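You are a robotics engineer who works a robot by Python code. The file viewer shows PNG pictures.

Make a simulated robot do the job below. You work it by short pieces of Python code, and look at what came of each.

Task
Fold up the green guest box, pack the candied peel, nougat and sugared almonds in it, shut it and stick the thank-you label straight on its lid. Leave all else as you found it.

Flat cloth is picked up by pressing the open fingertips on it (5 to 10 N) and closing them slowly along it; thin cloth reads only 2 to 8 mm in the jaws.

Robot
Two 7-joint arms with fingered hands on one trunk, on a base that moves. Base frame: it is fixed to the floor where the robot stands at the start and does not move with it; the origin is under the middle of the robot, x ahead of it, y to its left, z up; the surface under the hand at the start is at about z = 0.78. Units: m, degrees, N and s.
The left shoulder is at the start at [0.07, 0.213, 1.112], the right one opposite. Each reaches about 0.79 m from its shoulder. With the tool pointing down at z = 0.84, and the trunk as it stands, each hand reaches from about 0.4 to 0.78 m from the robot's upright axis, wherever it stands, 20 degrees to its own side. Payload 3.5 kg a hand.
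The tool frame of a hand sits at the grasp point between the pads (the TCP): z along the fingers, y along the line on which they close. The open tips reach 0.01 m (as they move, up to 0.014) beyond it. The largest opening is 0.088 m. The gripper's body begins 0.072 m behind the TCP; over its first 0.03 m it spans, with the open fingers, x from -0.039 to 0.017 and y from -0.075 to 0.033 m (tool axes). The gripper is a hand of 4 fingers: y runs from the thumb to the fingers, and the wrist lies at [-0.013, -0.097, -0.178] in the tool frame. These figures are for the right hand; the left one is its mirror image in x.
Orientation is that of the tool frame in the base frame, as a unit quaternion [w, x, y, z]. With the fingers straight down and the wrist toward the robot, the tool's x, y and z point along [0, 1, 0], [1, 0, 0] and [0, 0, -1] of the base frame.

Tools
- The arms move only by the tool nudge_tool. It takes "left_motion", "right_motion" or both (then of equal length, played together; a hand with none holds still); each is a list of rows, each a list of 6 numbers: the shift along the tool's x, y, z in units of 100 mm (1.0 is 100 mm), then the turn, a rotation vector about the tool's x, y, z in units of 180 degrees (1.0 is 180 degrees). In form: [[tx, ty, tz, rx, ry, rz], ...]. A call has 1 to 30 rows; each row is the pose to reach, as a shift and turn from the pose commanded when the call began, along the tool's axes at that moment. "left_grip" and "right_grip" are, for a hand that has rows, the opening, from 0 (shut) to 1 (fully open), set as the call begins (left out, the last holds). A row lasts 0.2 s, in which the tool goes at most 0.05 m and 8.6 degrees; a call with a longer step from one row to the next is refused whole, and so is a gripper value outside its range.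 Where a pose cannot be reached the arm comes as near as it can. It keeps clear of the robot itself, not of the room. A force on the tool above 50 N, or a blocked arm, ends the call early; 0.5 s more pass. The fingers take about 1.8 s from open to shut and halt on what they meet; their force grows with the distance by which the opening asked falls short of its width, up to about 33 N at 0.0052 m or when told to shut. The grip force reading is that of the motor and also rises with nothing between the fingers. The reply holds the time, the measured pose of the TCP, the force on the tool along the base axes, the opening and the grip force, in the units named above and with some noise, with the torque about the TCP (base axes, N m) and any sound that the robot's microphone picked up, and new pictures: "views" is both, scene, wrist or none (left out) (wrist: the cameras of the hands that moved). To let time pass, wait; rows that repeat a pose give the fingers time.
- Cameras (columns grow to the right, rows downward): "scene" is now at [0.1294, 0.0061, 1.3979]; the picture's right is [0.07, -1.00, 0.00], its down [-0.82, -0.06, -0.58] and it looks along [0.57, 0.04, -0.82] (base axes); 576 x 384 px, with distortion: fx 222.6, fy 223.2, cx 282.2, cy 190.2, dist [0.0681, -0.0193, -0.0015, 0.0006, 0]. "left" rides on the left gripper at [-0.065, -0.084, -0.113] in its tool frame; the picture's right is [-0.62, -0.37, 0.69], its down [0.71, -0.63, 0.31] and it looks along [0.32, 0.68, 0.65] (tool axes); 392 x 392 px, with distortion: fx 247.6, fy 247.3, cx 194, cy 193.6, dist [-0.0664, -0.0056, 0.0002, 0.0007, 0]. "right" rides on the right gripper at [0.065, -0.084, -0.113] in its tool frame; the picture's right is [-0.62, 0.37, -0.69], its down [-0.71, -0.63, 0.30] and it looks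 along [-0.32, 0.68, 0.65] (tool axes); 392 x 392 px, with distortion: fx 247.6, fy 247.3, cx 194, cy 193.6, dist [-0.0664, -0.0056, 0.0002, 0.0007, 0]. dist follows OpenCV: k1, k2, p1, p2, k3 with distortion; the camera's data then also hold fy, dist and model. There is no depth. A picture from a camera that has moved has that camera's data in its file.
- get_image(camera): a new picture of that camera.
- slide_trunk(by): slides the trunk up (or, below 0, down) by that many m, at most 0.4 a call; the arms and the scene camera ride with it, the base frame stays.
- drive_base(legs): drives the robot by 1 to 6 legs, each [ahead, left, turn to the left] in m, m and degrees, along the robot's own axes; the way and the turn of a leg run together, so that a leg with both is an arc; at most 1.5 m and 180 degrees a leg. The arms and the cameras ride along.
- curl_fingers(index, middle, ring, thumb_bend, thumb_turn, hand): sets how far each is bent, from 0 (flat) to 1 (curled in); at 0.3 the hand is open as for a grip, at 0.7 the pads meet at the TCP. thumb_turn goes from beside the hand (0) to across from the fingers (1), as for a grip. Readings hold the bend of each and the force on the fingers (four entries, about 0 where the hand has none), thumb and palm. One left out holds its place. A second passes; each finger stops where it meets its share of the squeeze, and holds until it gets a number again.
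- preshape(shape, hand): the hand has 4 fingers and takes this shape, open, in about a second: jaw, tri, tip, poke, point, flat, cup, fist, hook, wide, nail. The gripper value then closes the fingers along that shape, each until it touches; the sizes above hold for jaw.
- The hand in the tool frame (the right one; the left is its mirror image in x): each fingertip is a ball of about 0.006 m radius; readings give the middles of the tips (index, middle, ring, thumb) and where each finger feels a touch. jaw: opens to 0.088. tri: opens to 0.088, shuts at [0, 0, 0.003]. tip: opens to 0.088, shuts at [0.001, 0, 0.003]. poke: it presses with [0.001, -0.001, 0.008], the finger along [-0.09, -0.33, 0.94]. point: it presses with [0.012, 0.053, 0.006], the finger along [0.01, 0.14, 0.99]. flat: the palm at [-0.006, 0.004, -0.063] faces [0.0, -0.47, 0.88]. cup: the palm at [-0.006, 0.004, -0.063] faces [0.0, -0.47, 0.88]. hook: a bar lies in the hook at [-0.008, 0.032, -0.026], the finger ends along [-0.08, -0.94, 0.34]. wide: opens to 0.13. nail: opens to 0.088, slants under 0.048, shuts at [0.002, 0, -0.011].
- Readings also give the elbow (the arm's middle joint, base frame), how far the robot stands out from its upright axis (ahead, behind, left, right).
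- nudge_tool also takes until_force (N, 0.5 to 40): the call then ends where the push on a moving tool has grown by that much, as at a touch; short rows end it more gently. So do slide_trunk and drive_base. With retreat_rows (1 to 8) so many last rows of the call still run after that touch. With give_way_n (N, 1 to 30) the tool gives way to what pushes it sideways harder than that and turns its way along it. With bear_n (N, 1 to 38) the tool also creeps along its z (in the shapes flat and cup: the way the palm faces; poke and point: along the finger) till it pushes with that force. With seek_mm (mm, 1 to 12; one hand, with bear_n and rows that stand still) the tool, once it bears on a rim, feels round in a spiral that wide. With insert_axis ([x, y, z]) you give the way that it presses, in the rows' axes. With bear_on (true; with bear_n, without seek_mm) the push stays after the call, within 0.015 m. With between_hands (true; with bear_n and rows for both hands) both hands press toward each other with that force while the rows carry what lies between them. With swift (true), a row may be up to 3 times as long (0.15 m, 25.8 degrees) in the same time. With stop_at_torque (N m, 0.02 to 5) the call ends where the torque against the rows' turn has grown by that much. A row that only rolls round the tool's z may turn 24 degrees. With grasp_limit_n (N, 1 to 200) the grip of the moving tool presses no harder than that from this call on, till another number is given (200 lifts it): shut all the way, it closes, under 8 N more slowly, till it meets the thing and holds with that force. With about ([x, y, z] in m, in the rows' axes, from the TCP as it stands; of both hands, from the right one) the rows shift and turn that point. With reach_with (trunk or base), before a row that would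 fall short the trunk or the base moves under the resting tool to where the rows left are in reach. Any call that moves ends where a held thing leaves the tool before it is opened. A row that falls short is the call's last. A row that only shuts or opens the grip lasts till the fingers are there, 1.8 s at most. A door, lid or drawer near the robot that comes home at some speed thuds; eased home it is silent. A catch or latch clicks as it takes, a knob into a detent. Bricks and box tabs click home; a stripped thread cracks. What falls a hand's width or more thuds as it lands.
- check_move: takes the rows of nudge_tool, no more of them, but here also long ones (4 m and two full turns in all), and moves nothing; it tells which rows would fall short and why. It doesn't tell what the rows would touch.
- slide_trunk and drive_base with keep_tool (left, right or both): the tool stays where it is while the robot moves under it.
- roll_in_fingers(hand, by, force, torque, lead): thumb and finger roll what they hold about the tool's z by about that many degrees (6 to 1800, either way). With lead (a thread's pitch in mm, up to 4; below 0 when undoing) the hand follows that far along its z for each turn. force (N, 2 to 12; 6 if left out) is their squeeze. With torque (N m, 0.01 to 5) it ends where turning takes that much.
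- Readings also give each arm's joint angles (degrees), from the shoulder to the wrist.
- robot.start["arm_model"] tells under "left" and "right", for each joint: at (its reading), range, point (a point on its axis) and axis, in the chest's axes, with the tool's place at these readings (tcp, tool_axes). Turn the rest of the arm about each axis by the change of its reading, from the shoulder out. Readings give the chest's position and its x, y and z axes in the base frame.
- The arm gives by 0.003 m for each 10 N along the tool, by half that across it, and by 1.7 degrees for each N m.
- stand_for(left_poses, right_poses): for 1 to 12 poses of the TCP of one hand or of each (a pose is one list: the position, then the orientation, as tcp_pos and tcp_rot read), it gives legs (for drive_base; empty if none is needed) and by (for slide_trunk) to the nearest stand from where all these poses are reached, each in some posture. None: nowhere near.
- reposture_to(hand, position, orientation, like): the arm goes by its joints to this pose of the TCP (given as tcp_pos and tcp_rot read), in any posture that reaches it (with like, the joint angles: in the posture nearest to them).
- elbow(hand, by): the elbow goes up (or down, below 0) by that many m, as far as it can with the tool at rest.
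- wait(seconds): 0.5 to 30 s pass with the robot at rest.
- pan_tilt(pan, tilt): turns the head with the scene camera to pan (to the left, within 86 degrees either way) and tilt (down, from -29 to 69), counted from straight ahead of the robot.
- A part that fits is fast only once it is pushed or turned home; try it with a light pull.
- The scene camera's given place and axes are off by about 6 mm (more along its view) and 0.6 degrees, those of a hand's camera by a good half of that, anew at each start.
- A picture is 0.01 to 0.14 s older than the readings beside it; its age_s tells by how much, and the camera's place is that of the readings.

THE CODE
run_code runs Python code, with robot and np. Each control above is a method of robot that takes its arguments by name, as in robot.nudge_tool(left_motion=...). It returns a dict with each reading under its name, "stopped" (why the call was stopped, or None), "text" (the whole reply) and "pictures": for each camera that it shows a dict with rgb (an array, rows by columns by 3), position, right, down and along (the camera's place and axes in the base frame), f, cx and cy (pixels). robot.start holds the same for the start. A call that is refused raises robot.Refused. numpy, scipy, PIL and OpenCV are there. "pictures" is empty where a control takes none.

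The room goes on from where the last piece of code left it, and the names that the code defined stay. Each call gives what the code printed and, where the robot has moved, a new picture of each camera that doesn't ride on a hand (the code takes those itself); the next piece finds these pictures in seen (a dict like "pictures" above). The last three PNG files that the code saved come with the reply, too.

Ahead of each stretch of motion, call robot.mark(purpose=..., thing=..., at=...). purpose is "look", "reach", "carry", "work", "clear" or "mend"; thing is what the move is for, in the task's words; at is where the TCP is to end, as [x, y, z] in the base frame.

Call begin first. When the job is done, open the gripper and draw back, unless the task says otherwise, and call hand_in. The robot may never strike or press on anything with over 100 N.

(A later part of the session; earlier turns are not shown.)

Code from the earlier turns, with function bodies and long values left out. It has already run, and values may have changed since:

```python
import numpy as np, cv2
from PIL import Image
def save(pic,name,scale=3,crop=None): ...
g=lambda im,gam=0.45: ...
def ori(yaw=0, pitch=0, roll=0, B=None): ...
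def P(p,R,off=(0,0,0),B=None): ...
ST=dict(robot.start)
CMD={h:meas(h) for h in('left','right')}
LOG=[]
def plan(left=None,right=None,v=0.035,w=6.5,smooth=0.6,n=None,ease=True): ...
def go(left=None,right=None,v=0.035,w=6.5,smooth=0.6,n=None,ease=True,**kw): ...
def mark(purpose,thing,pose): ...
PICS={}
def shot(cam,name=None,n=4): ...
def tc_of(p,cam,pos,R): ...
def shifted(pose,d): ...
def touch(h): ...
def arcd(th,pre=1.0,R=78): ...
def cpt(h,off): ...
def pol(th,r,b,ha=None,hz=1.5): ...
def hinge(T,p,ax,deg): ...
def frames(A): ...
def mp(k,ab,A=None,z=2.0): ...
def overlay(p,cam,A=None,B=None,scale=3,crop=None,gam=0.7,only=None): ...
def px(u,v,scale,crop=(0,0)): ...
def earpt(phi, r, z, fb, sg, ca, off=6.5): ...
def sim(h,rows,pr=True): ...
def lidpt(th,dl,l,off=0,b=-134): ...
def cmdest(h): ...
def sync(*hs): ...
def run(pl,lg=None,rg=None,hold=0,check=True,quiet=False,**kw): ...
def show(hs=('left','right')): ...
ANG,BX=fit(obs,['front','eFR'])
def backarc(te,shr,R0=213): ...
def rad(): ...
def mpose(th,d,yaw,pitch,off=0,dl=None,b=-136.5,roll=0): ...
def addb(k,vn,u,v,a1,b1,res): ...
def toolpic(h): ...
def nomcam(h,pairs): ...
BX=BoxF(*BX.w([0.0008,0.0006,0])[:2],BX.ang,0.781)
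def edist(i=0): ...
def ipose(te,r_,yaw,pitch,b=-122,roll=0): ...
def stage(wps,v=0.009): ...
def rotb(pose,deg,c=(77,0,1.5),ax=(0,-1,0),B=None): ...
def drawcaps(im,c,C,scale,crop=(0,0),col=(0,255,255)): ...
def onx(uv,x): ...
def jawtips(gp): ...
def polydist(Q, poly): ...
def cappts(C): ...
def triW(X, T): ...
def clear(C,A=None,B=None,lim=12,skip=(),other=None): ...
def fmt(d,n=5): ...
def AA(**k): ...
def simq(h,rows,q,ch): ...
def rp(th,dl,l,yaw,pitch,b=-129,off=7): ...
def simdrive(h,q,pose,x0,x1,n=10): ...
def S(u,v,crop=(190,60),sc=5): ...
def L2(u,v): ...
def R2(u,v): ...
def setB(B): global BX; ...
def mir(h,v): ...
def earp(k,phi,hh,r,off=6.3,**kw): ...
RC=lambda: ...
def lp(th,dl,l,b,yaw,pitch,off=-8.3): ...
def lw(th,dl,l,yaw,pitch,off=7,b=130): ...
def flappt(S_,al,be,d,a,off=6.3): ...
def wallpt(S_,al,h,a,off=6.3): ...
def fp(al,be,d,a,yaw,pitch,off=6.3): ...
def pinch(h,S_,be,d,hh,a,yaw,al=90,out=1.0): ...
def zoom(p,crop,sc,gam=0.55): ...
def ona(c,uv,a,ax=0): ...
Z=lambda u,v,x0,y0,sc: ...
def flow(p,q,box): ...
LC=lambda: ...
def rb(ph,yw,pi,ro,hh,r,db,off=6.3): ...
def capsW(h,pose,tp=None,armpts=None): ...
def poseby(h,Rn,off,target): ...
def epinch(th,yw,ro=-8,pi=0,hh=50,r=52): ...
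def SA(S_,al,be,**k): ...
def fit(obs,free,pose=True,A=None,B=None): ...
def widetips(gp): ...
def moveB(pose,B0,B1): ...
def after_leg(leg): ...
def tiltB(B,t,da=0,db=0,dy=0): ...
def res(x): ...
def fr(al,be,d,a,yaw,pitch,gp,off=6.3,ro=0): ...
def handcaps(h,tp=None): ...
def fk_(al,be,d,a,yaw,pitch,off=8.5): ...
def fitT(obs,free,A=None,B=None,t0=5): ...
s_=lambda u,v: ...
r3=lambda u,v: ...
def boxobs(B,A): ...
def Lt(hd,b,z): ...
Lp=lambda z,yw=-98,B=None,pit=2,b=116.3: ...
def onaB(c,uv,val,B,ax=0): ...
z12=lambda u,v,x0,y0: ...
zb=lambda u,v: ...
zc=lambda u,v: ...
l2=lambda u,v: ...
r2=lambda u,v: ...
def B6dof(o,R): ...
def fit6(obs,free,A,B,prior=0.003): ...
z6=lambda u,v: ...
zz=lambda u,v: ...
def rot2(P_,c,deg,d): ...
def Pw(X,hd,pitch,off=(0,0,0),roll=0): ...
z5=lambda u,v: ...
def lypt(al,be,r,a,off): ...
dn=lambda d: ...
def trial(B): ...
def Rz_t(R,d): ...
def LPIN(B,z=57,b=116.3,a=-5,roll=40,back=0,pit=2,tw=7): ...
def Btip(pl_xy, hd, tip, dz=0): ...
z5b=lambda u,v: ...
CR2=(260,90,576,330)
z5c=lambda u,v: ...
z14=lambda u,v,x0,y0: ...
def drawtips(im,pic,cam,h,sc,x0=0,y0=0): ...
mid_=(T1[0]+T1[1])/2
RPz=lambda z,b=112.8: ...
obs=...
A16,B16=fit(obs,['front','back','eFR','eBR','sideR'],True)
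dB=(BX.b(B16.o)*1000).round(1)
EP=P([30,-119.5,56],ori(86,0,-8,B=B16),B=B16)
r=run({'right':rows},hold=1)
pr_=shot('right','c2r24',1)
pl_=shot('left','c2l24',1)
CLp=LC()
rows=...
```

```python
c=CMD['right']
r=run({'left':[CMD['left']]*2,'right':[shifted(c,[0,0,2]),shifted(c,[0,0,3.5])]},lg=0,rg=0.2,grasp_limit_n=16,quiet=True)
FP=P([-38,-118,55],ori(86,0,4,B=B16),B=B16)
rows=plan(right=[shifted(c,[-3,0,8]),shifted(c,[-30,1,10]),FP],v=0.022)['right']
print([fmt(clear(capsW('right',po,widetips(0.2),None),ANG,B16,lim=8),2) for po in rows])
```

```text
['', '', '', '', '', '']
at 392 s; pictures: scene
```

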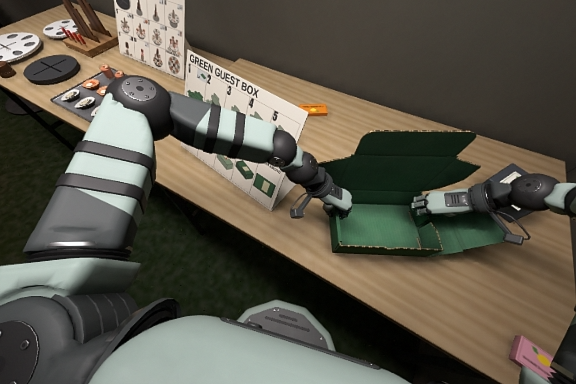

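```python
mark('reach','guest box front wall (by its right ear)',FP)
r=run({'right':rows},quiet=True); assert not r['stopped']; print(ST['right_finger forces'])
r=run({'right':[FP]},rg=0,grasp_limit_n=24)
rows=[shifted(rotb(FP,d,c=(-77,0,1.5),ax=(0,1,0),B=B16),[0,0,z]) for d,z in ((2,-2),(4,-3),(5.5,-3.5),(7,-4))]
mark('work','guest box front wall',rows[-1])
r=run({'right':rows},hold=1); show(['left'])
pr_=shot('right','c2r25',1); pl_=shot('left','c2l25',1)
save(overlay(pr_,'right',AA(front=90),B16,3),'a.png',1)
save(overlay(pl_,'left',AA(front=90),BX,3),'b.png',1)
```

```text
[0.0, 0.0, 0.0, 0.0, 0.0, 0.0]
t 395.4 stopped: None
  !! ['stops so far: 1']
  right tcp [ -32.4 -119.5   57.8] err [0.5 0.6 2.8] F [-0.9 -1.6 -0.6] mF [-0.29 -0.01  0.21] w 0.0 ff [9.6, 5.7, 3.5, 0.1, 20.4, 0.0] q [119.  18. -28.  86. -62. -44. -89.] elb [0.39 0.03 1.23]
     tips [[-38.3, -116.9, 55.1], [-22.1, -117.0, 53.3], [-9.4, -117.9, 55.4], [-33.8, -126.9, 54.6]] touch [[-39.2, -120.9, 54.6], [-23.0, -121.1, 53.6], [-9.5, -121.2, 54.7], [-32.8, -123.8, 56.0]]
t 396.8 stopped: None
  !! ['stops so far: 1']
  right tcp [ -28.6 -118.6   52.7] err [-1.9  1.3  6.9] F [-5.2 -1.7 11.4] mF None w 0.0 ff [10.9, 8.5, 4.8, 0.0, 26.3, 0.1] q [115.  21. -22.  78. -61. -52. -80.] elb [0.39 0.02 1.21]
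     tips [[-32.8, -115.7, 51.2], [-18.1, -116.9, 47.7], [-6.4, -117.1, 48.1], [-29.3, -125.9, 51.2]] touch [[-33.1, -119.1, 51.8], [-18.2, -120.3, 48.0], [-6.4, -120.2, 48.0], [-29.6, -122.4, 50.7]]
t 396.8 stopped: None
  !! ['stops so far: 1']
  left tcp [  9.2 118.8  52.5] err [-0.2 -0.7  1.5] F [2.6 1.2 0.7] mF None w 0.0059 ff [6.4, 5.2, 1.3, 0.0, 13.3, 0.0] q [100.  19.  63. 104.  26.  -3. -90.] elb [0.25 0.61 1.16]
     tips [[3.4, 109.9, 50.3], [17.3, 109.7, 50.9], [31.1, 109.7, 54.1], [9.4, 125.9, 49.9]] touch [[2.3, 113.5, 49.1], [17.7, 112.3, 51.1], [30.3, 113.9, 53.2], [9.7, 122.3, 49.7]]
at 397 s; pictures: scene, a.png, b.png
```

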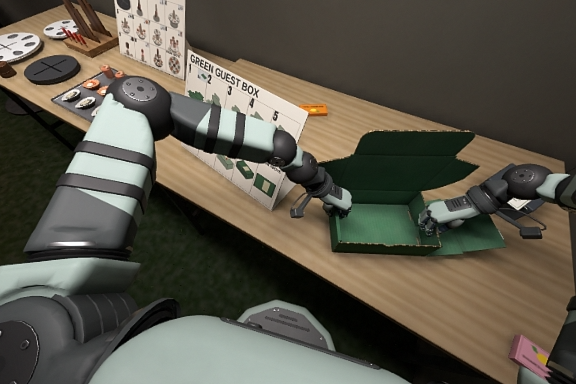

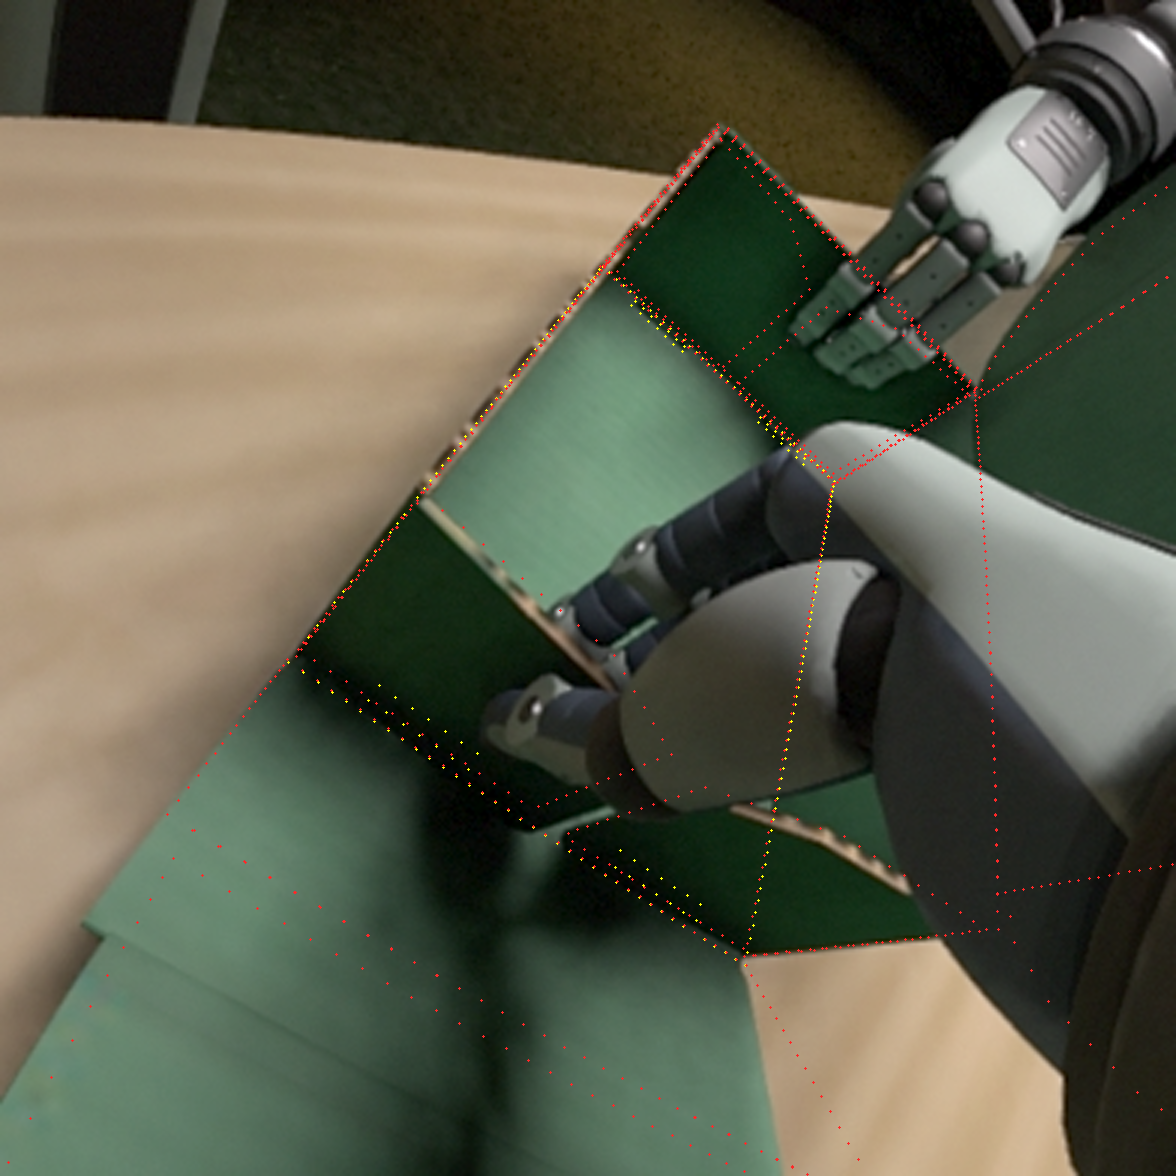

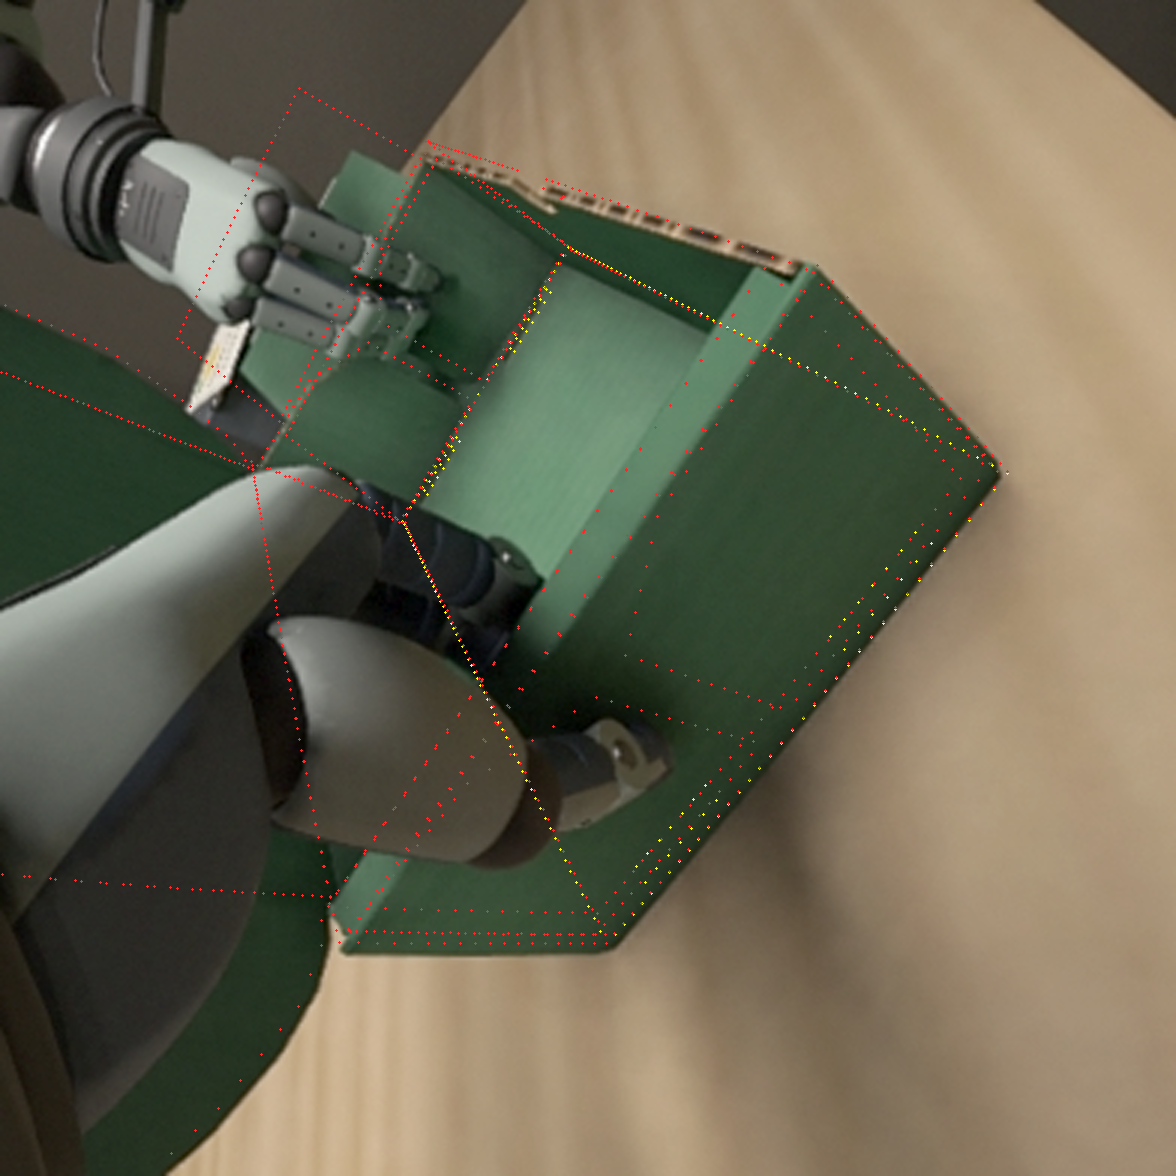

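```python
ANG.update(front=90.8,sideR=40)
c=CMD['right']; RPz=lambda z,b=112.8:P([-47,b,z],ori(88,16),mid_)
r1=[shifted(c,[-1,0,4]),shifted(c,[-1,0,7])]
sv=c; CMD['right']=r1[-1]
rows=r1+plan(right=[shifted(c,[-2,0,52]),P([-45,0,128],ori(87,10)),shifted(RPz(112),[-4,-18,0]),RPz(96)],v=0.04)['right']; CMD['right']=sv
print([fmt(clear(capsW('right',po,widetips(0.14),None),ANG,BX,lim=8,other=LC()),2) for po in rows])
mark('reach','guest box left inner flap (press its tabs home)',rows[-1])
r=run({'right':rows},rg=0.12)
pr_=shot('right','c2r26',2); pl_=shot('left','c2l26',1)
save(drawtips(overlay(pl_,'left',ANG,BX,3),pl_,'left','right',3),'a.png',1)
save(zoom(pr_,(60,190,270,360),7,0.4),'b.png',1)
```

```text
['eFR/ring3:6 eFR/idx3:6', 'eFR/ring3:6 eFR/idx3:6', 'eFR/idx3:6 eFR/mid3:6', '', '', '', '', 'other palm/ring2:22', 'other palm/ring2:6', 'other palm/ring1:3 s1L/mid3:6']
t 399.9 stopped: None
  !! ['stops so far: 1']
  right tcp [-48.2  99.8  95.3] err [ 1.4  0.2 -0.3] F [-0.3 -0.5 -0.2] mF None w 0.0166 ff [0.0, 0.1, 0.0, 0.0, 0.0, 0.0] q [128.   3. -14. 116. -63. -22. -91.] elb [0.36 0.1  1.27]
     tips [[-53.4, 112.7, 95.3], [-38.4, 114.0, 96.4], [-25.0, 113.1, 98.0], [-49.1, 85.3, 89.7]] touch None
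at 400 s; pictures: scene, a.png, b.png
```

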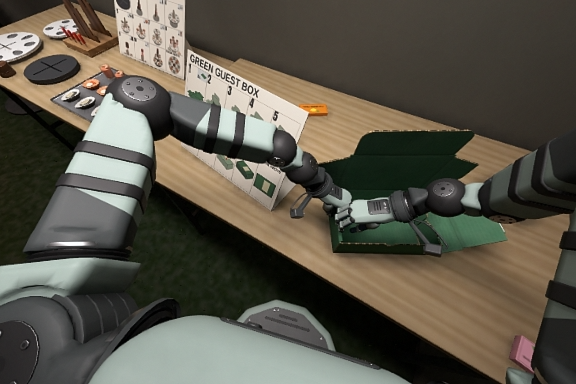

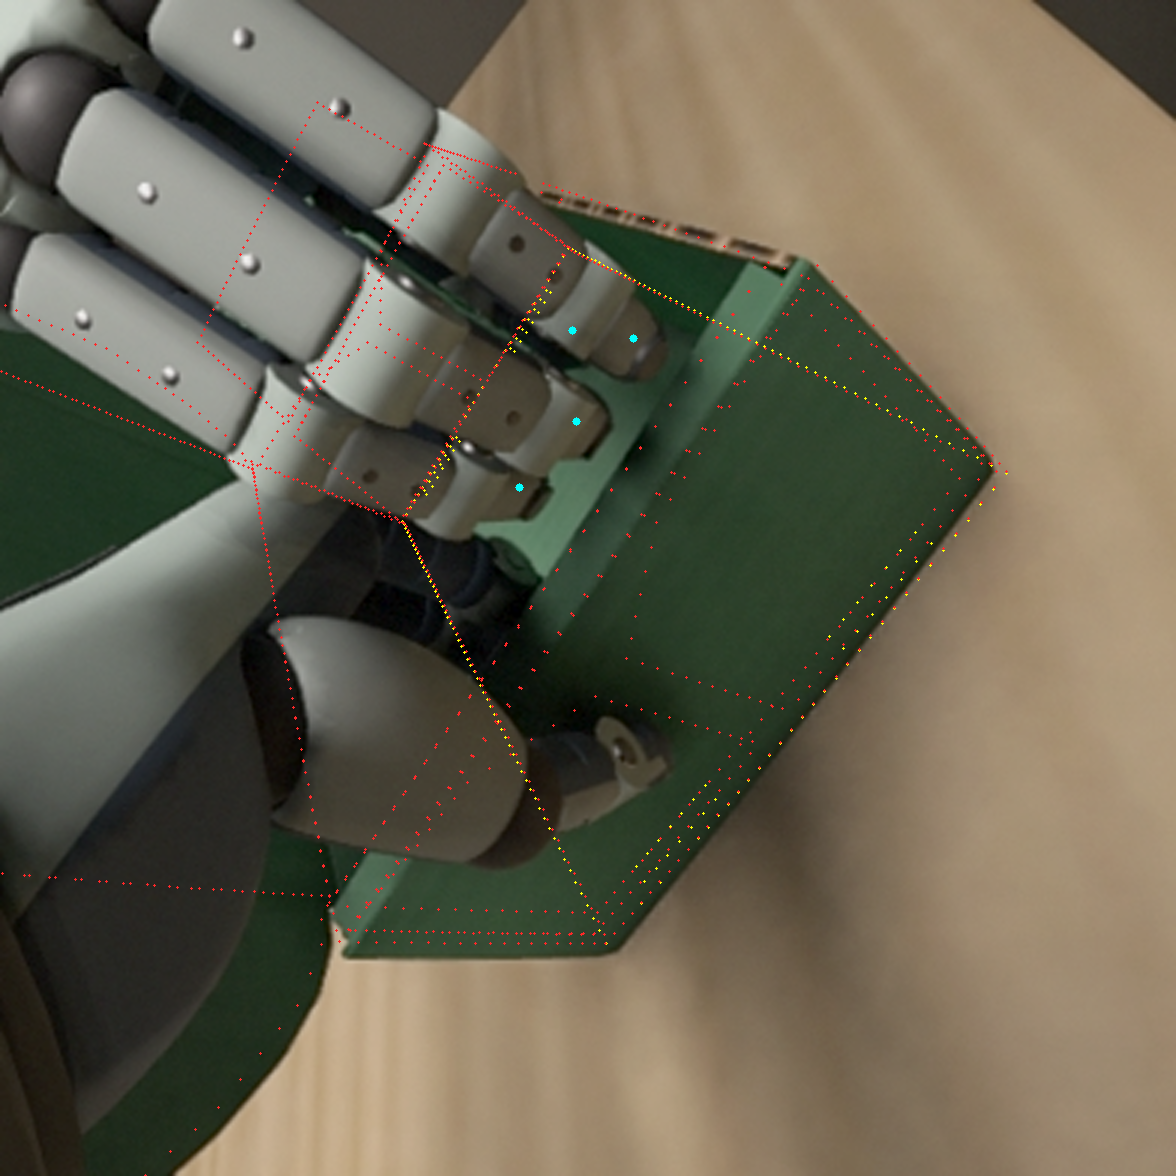

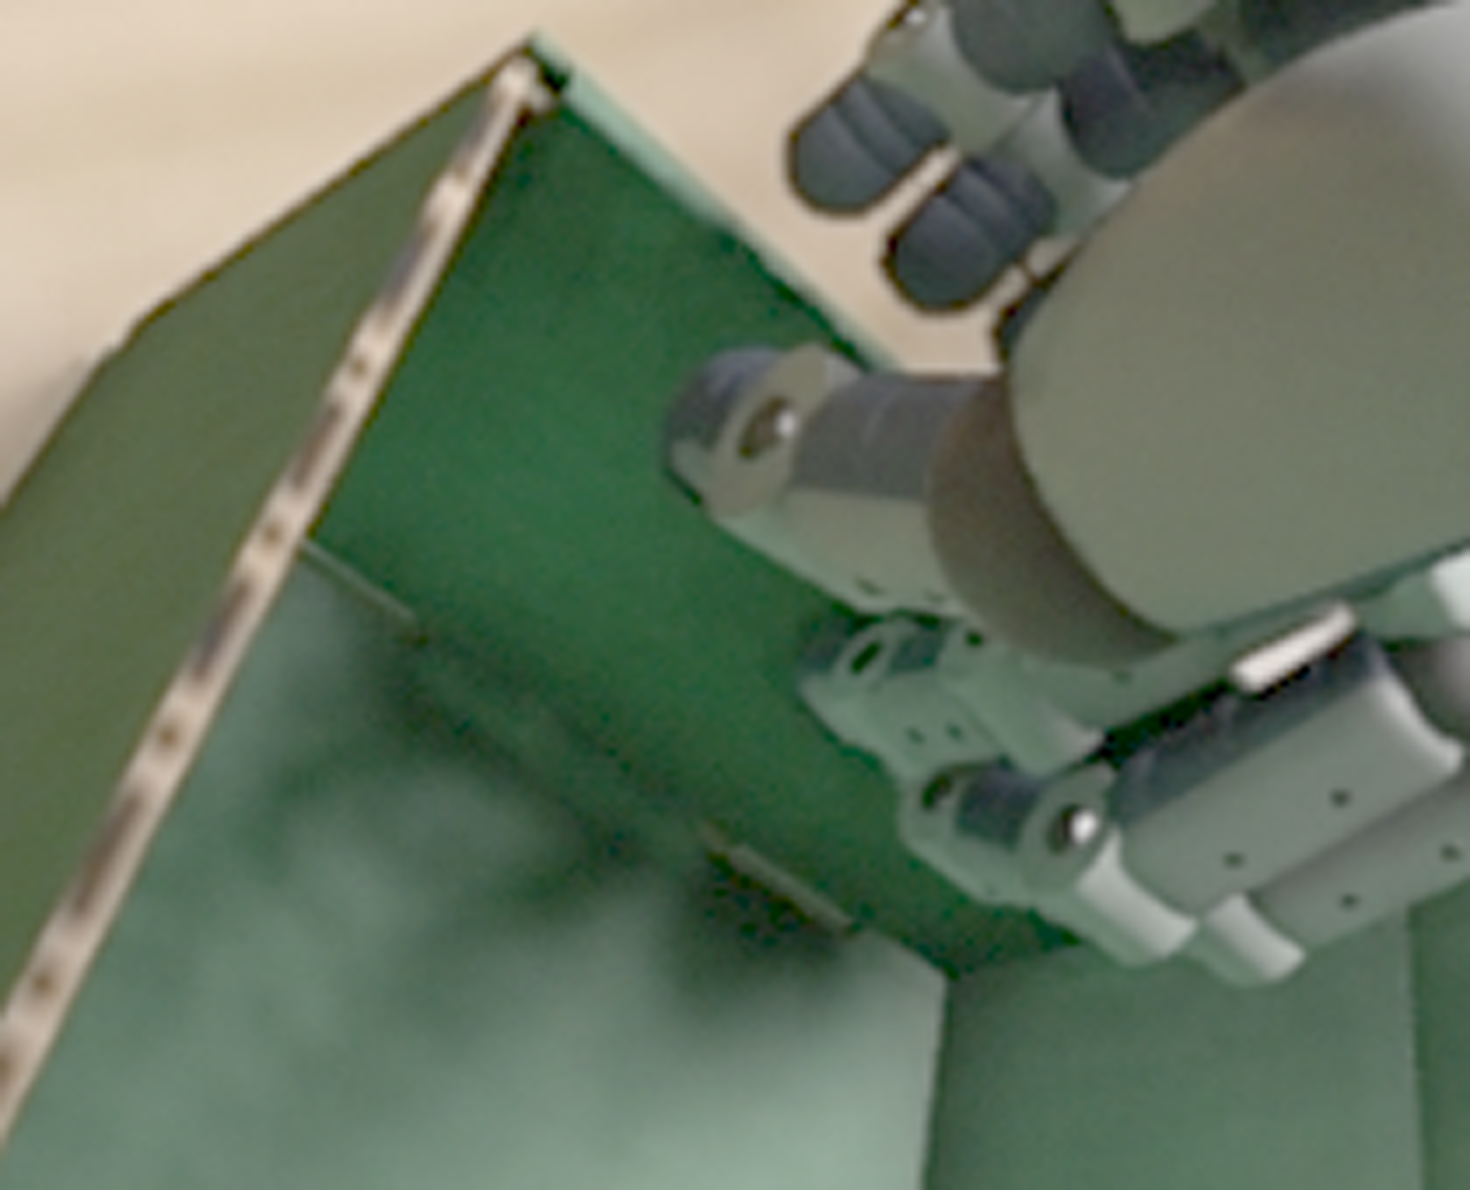

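```python
rows=[RPz(z,111.8) for z in (91,87,83,79,76,73.5)]
mark('work','guest box left inner flap (press its tabs home)',RPz(86))
r=run({'right':rows},hold=1); show(['left'])
pr_=shot('right','c2r27',2); pl_=shot('left','c2l27',1)
save(drawtips(overlay(pl_,'left',ANG,BX,3,only=('base',)),pl_,'left','right',3),'a.png',1)
save(zoom(pr_,(60,190,270,360),7,0.4),'b.png',1)
```

```text
t 401.7 stopped: None
  !! ['stops so far: 1']
  right tcp [-50.  100.4  84.3] err [-0.4  1.8 11.2] F [-1.9 -2.2 25.3] mF None w 0.0156 ff [6.7, 18.7, 0.1, 0.0, 0.0, 0.1] q [125.   4. -13. 114. -64. -21. -93.] elb [0.37 0.1  1.26]
     tips [[-54.8, 116.3, 85.0], [-40.0, 110.9, 87.1], [-26.1, 112.2, 88.0], [-50.8, 86.1, 78.4]] touch [[-53.1, 117.8, 80.6], [-42.7, 114.1, 81.2], None, None]
t 401.7 stopped: None
  !! ['stops so far: 1']
  left tcp [  9.6 120.5  50.1] err [ 0.2  1.  -0.9] F [1.7 1.4 0.1] mF None w 0.0058 ff [7.1, 4.7, 1.3, 0.0, 14.3, 0.0] q [100.  19.  63. 104.  26.  -3. -90.] elb [0.25 0.61 1.15]
     tips [[3.7, 111.2, 46.2], [19.4, 109.5, 47.3], [30.8, 110.5, 51.2], [9.8, 127.6, 47.5]] touch [[3.0, 114.1, 47.1], [17.8, 114.0, 47.8], [29.8, 115.4, 50.9], [10.6, 123.4, 48.2]]
at 402 s; pictures: scene, a.png, b.png
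```

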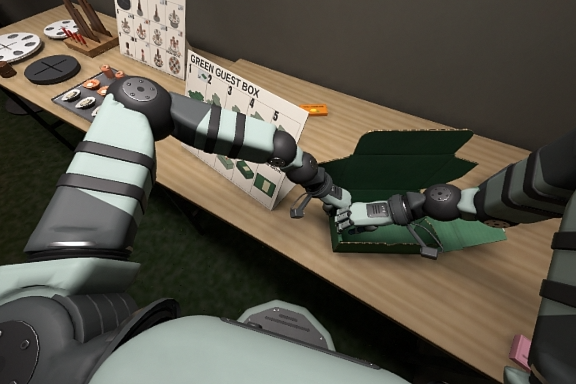

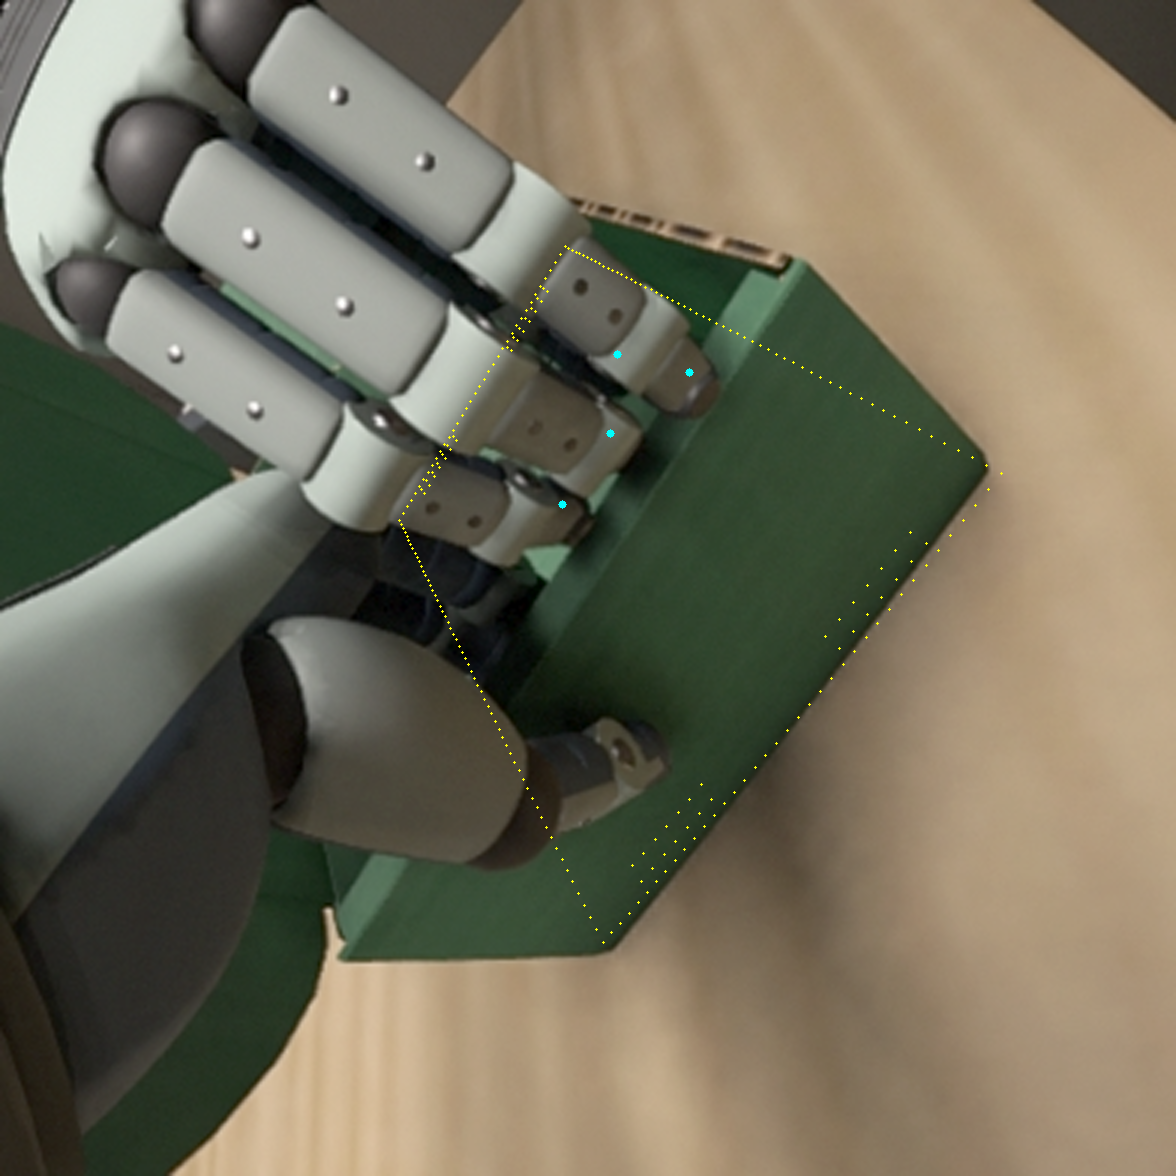

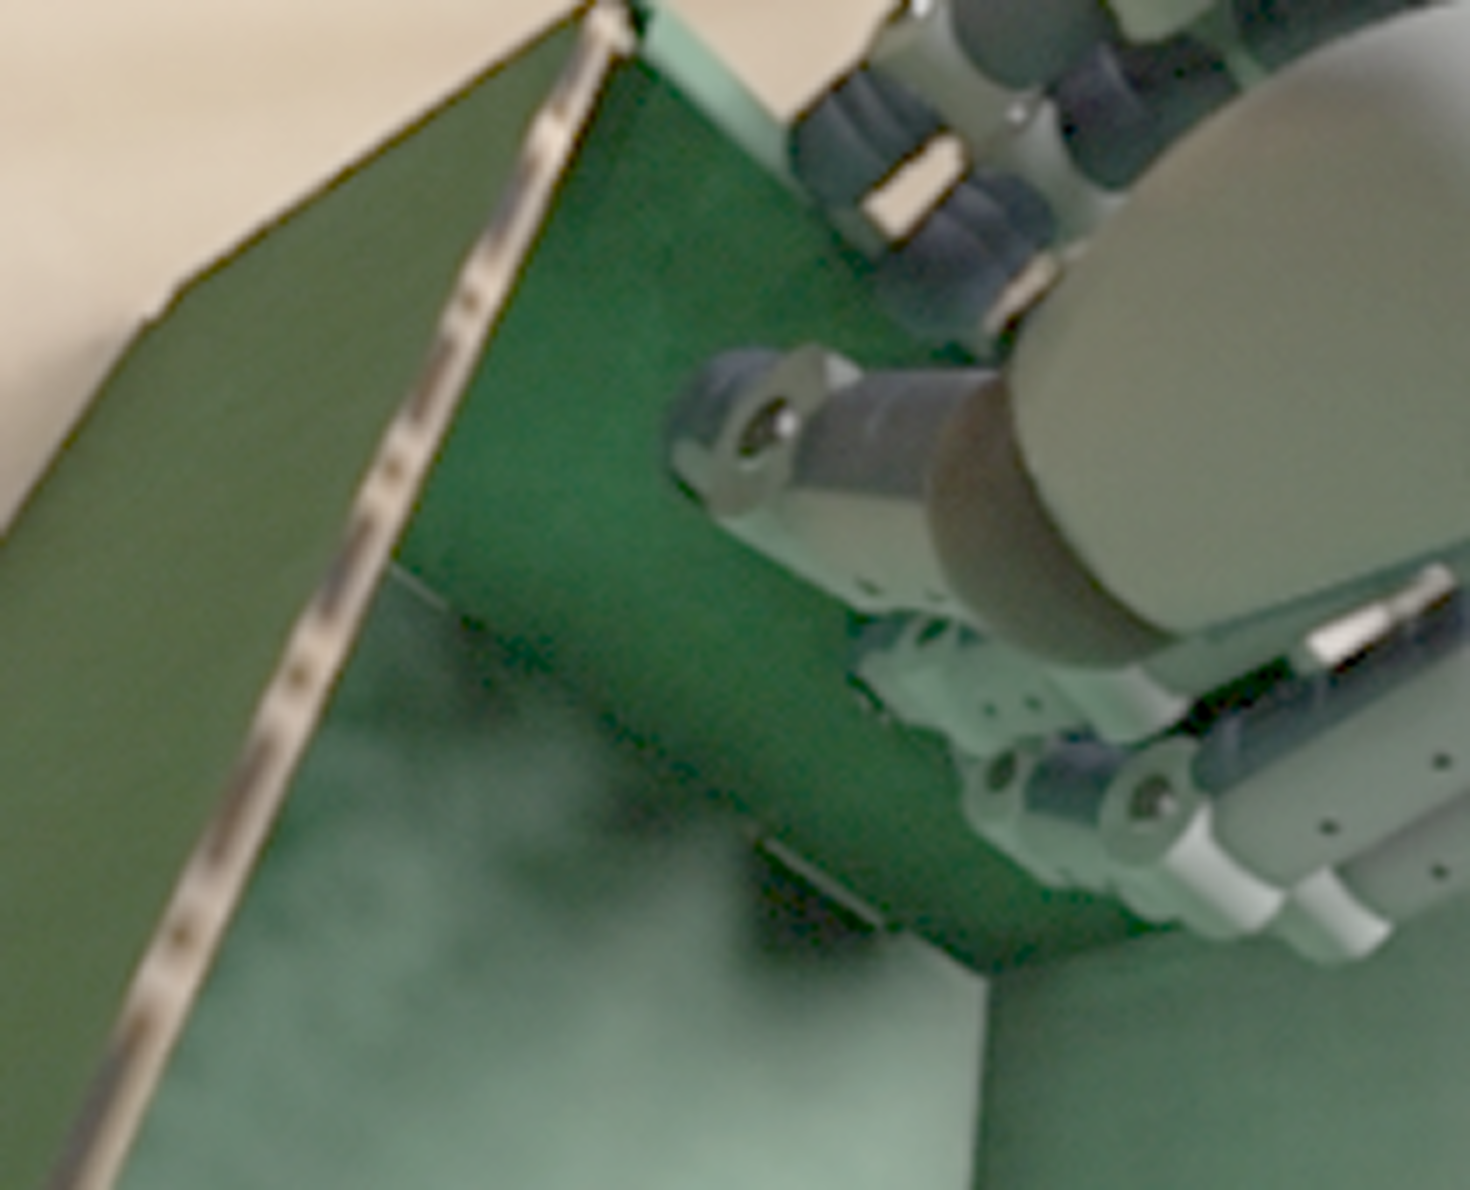

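```python
print([l for l in LOG[-1]['text'].split('\n') if not l.startswith(('left','right'))])
save(np.vstack([np.hstack([zoom(PICS[k],(230,70,290,120),14,0.55),zoom(PICS[k],(95,280,155,330),14,0.55)]) for k in ('c2l26','c2l27')]),'a.png',1)
save(np.hstack([zoom(PICS['c2r26'],(150,295,205,340),16,0.35),zoom(PICS['c2r27'],(155,295,210,340),16,0.35)]),'b.png',1)
```

```text
['time_s: 401.7', 'trunk travel left (down, up): [-0.679, 0.161]', 'robot x, y, heading: [-0.013, 0.2384, 16.0]', 'stands out: [0.468, 0.265, 0.351, 0.34]', 'chest position: [-0.0117, 0.242, 1.1174]', 'chest axes: [[0.9607, 0.2777, -0.0013], [-0.2777, 0.9607, 0.0001], [0.0013, 0.0003, 1.0]]', 'head pan, tilt: [14.0, 58.1]', 'stops so far: 1']
at 402 s; pictures: a.png, b.png
```

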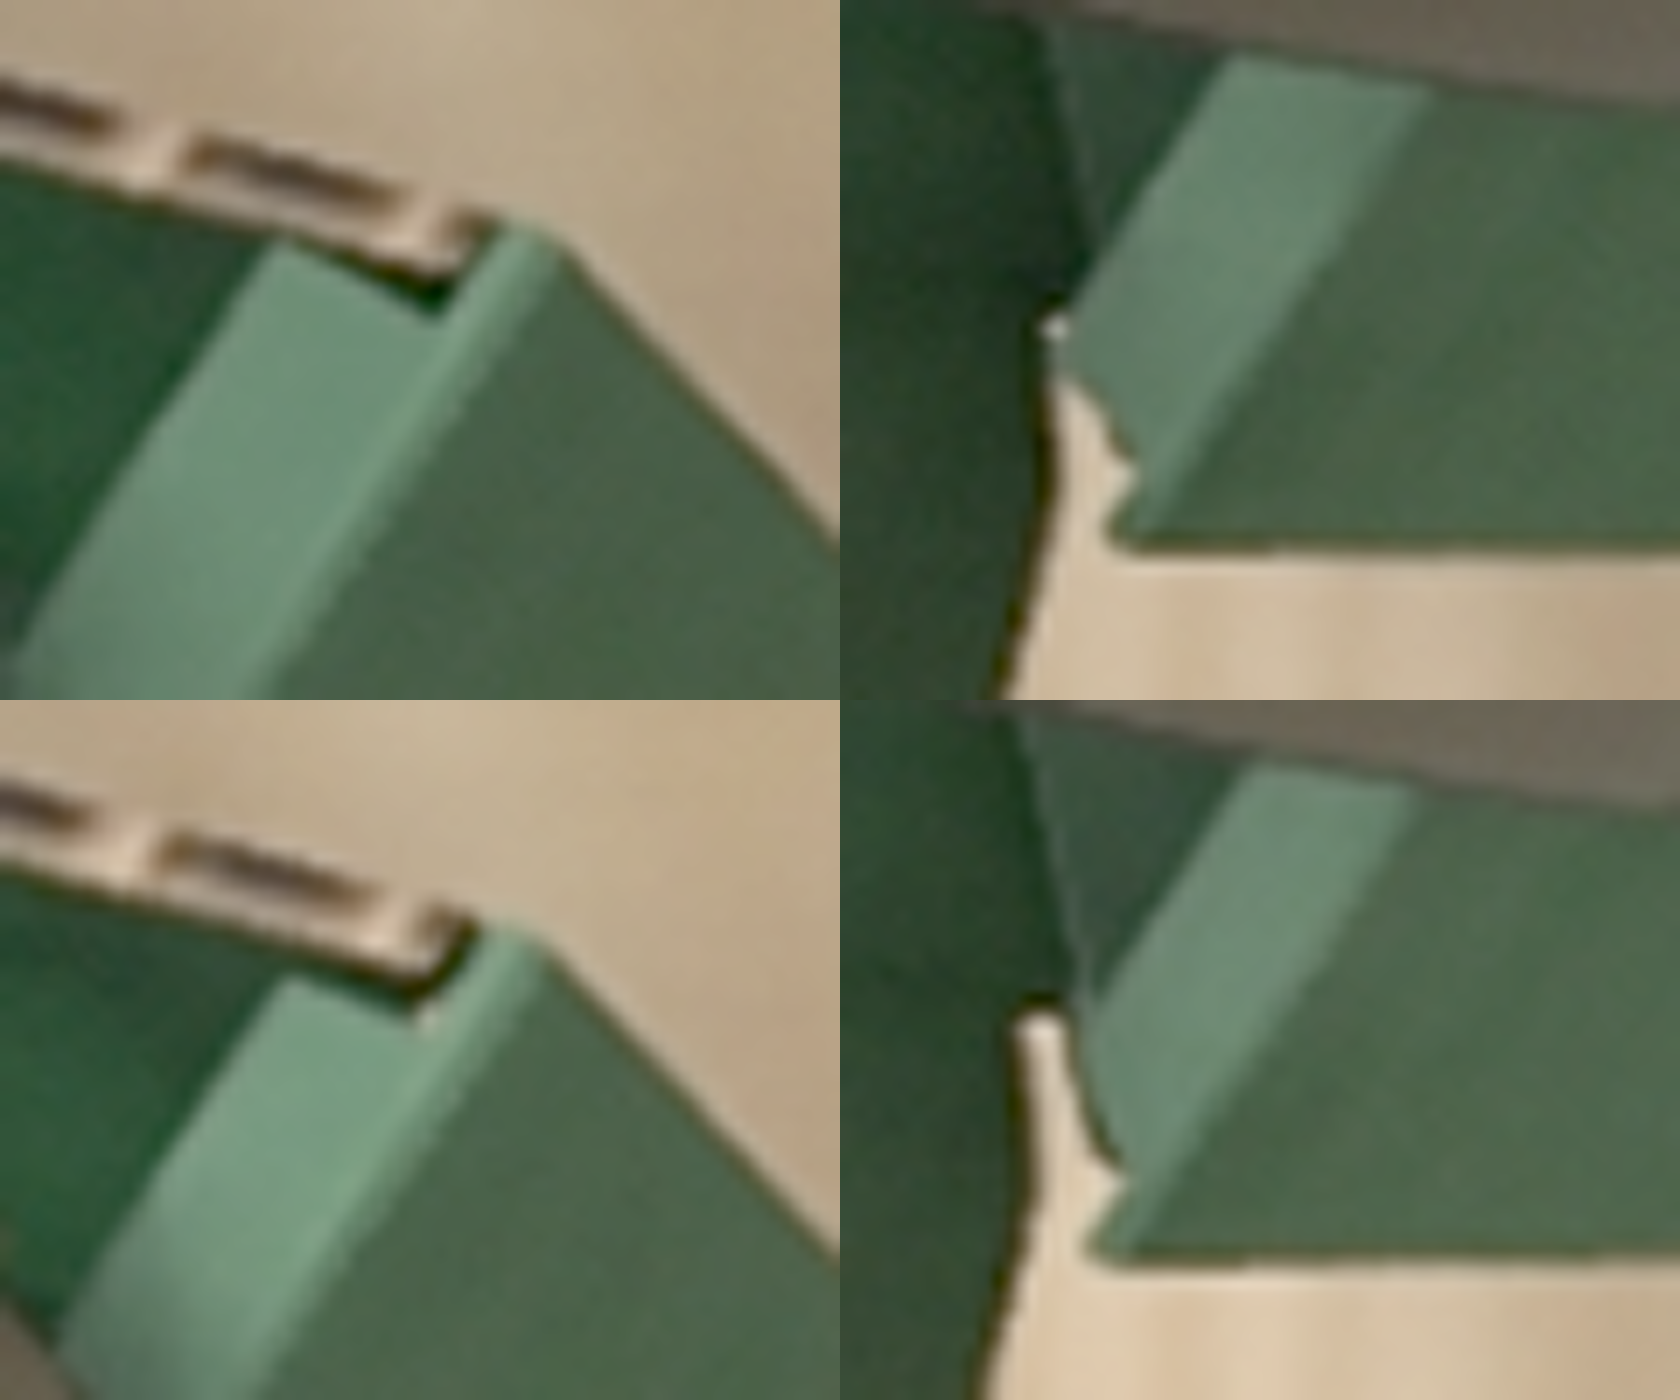

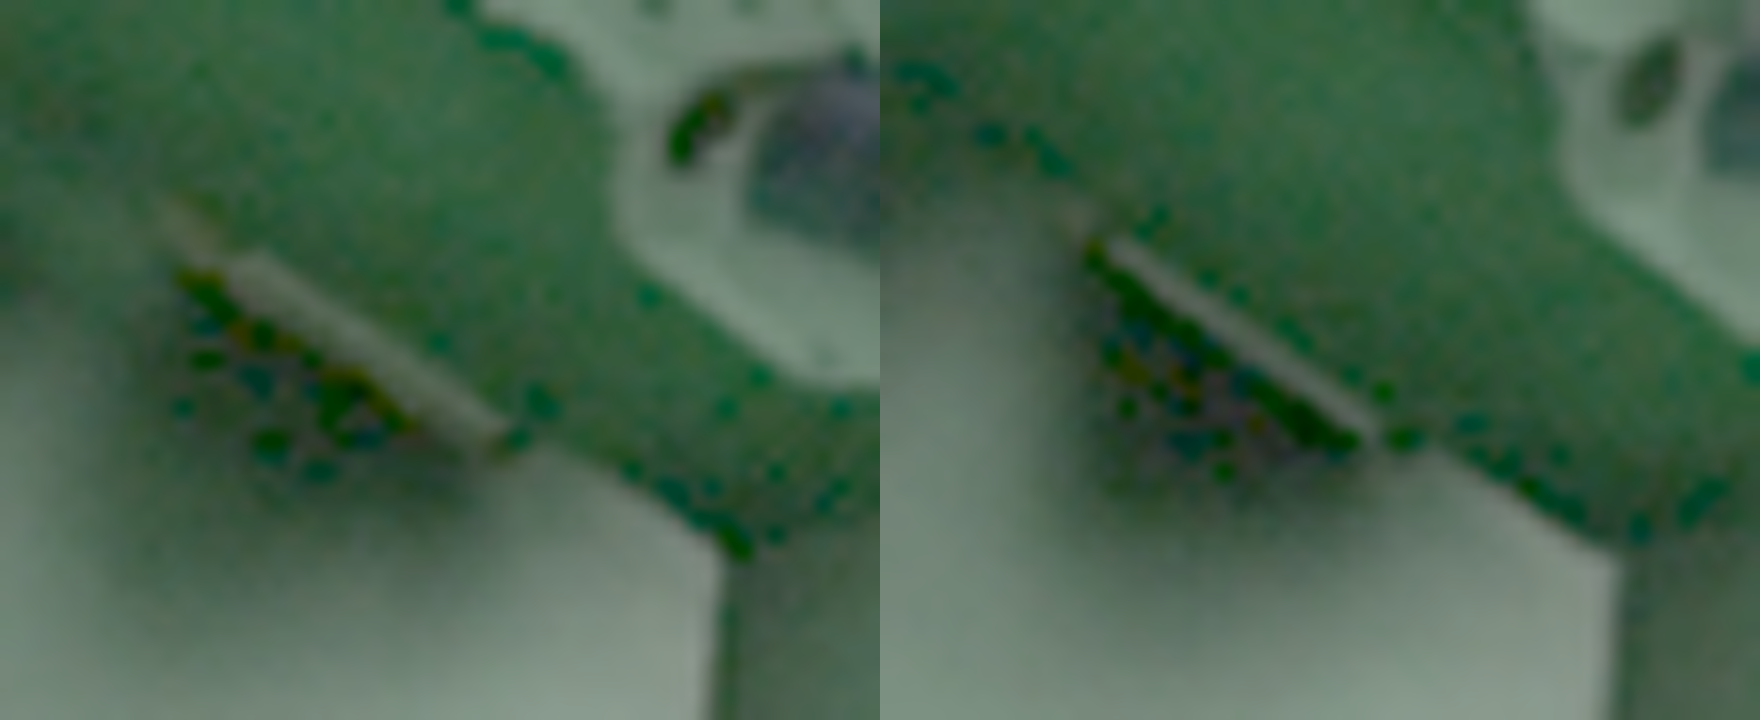

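```python
show()
pl=shot('left','l_s0'); pr=shot('right','r_s0'); ps=shot('scene','s_s0')
save(g(pl['rgb'],0.6),'a.png',3); save(g(pr['rgb'],0.6),'b.png',3); Image.fromarray(zoom(ps,CR2,4,0.7)).save('c.png')
print(ST['text'])
```

```text
t 401.7 stopped: None
  !! ['stops so far: 1']
  left tcp [  9.6 120.5  50.1] err [ 0.2  1.  -0.9] F [1.7 1.4 0.1] mF None w 0.0058 ff [7.1, 4.7, 1.3, 0.0, 14.3, 0.0] q [100.  19.  63. 104.  26.  -3. -90.] elb [0.25 0.61 1.15]
     tips [[3.7, 111.2, 46.2], [19.4, 109.5, 47.3], [30.8, 110.5, 51.2], [9.8, 127.6, 47.5]] touch [[3.0, 114.1, 47.1], [17.8, 114.0, 47.8], [29.8, 115.4, 50.9], [10.6, 123.4, 48.2]]
  right tcp [-50.  100.4  84.3] err [-0.4  1.8 11.2] F [-1.9 -2.2 25.3] mF None w 0.0156 ff [6.7, 18.7, 0.1, 0.0, 0.0, 0.1] q [125.   4. -13. 114. -64. -21. -93.] elb [0.37 0.1  1.26]
     tips [[-54.8, 116.3, 85.0], [-40.0, 110.9, 87.1], [-26.1, 112.2, 88.0], [-50.8, 86.1, 78.4]] touch [[-53.1, 117.8, 80.6], [-42.7, 114.1, 81.2], None, None]
time_s: 401.7
left_tcp_pos: [0.4136, 0.3044, 0.8311]
left_tcp_rot: [0.014, 0.983, 0.179, 0.021]
left_ft_force: [0.9, 2.0, 0.1]
left_ft_torque: [0.02, 0.07, 0.01]
left_grip_width: 0.0058
left_gripper_force: 16.0
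left_shape: jaw
left_bend: [0.65, 0.68, 0.69, 0.68, 1.0]
left_finger forces: [7.1, 4.7, 1.3, 0.0, 14.3, 0.0]
left_fingertips: [[-0.005, 0.0097, 0.0041], [0.0108, 0.0097, 0.0035], [0.0221, 0.0076, 0.0], [-0.0007, -0.0072, 0.0023]]
left_touch: [[-0.006, 0.007, 0.003], [0.0087, 0.0055, 0.0028], [0.0206, 0.0029, 0.0], [0.0006, -0.0031, 0.0018]]
left_joint angles: [100.3, 19.1, 63.1, 103.5, 25.9, -3.0, -90.5]
left_elbow: [0.2465, 0.6128, 1.1544]
right_tcp_pos: [0.3695, 0.2595, 0.8653]
right_tcp_rot: [-0.027, -0.217, 0.965, 0.141]
right_ft_force: [-0.7, -2.8, 25.3]
right_ft_torque: [0.39, 0.09, -0.01]
right_grip_width: 0.0156
right_gripper_force: 0.0
right_shape: wide
right_bend: [0.6, 0.67, 0.63, 0.62, 1.0]
right_finger forces: [6.7, 18.7, 0.1, 0.0, 0.0, 0.1]
right_fingertips: [[0.0052, 0.0153, 0.0038], [-0.0097, 0.0111, 0.0005], [-0.0236, 0.0129, 0.0002], [0.0004, -0.0155, 0.0016]]
right_touch: [[0.0036, 0.0155, 0.0084], [-0.0069, 0.0124, 0.007], -, -]
right_joint angles: [124.7, 4.3, -13.3, 114.4, -63.5, -20.7, -93.0]
right_elbow: [0.3663, 0.0986, 1.2597]
right joints allow a turn about the tool's z of: [80.0, -80.0]
trunk travel left (down, up): [-0.679, 0.161]
robot x, y, heading: [-0.013, 0.2384, 16.0]
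stands out: [0.468, 0.265, 0.351, 0.34]
chest position: [-0.0117, 0.242, 1.1174]
chest axes: [[0.9607, 0.2777, -0.0013], [-0.2777, 0.9607, 0.0001], [0.0013, 0.0003, 1.0]]
head pan, tilt: [14.0, 58.1]
stops so far: 1
at 402 s; pictures: a.png, b.png, c.png
```

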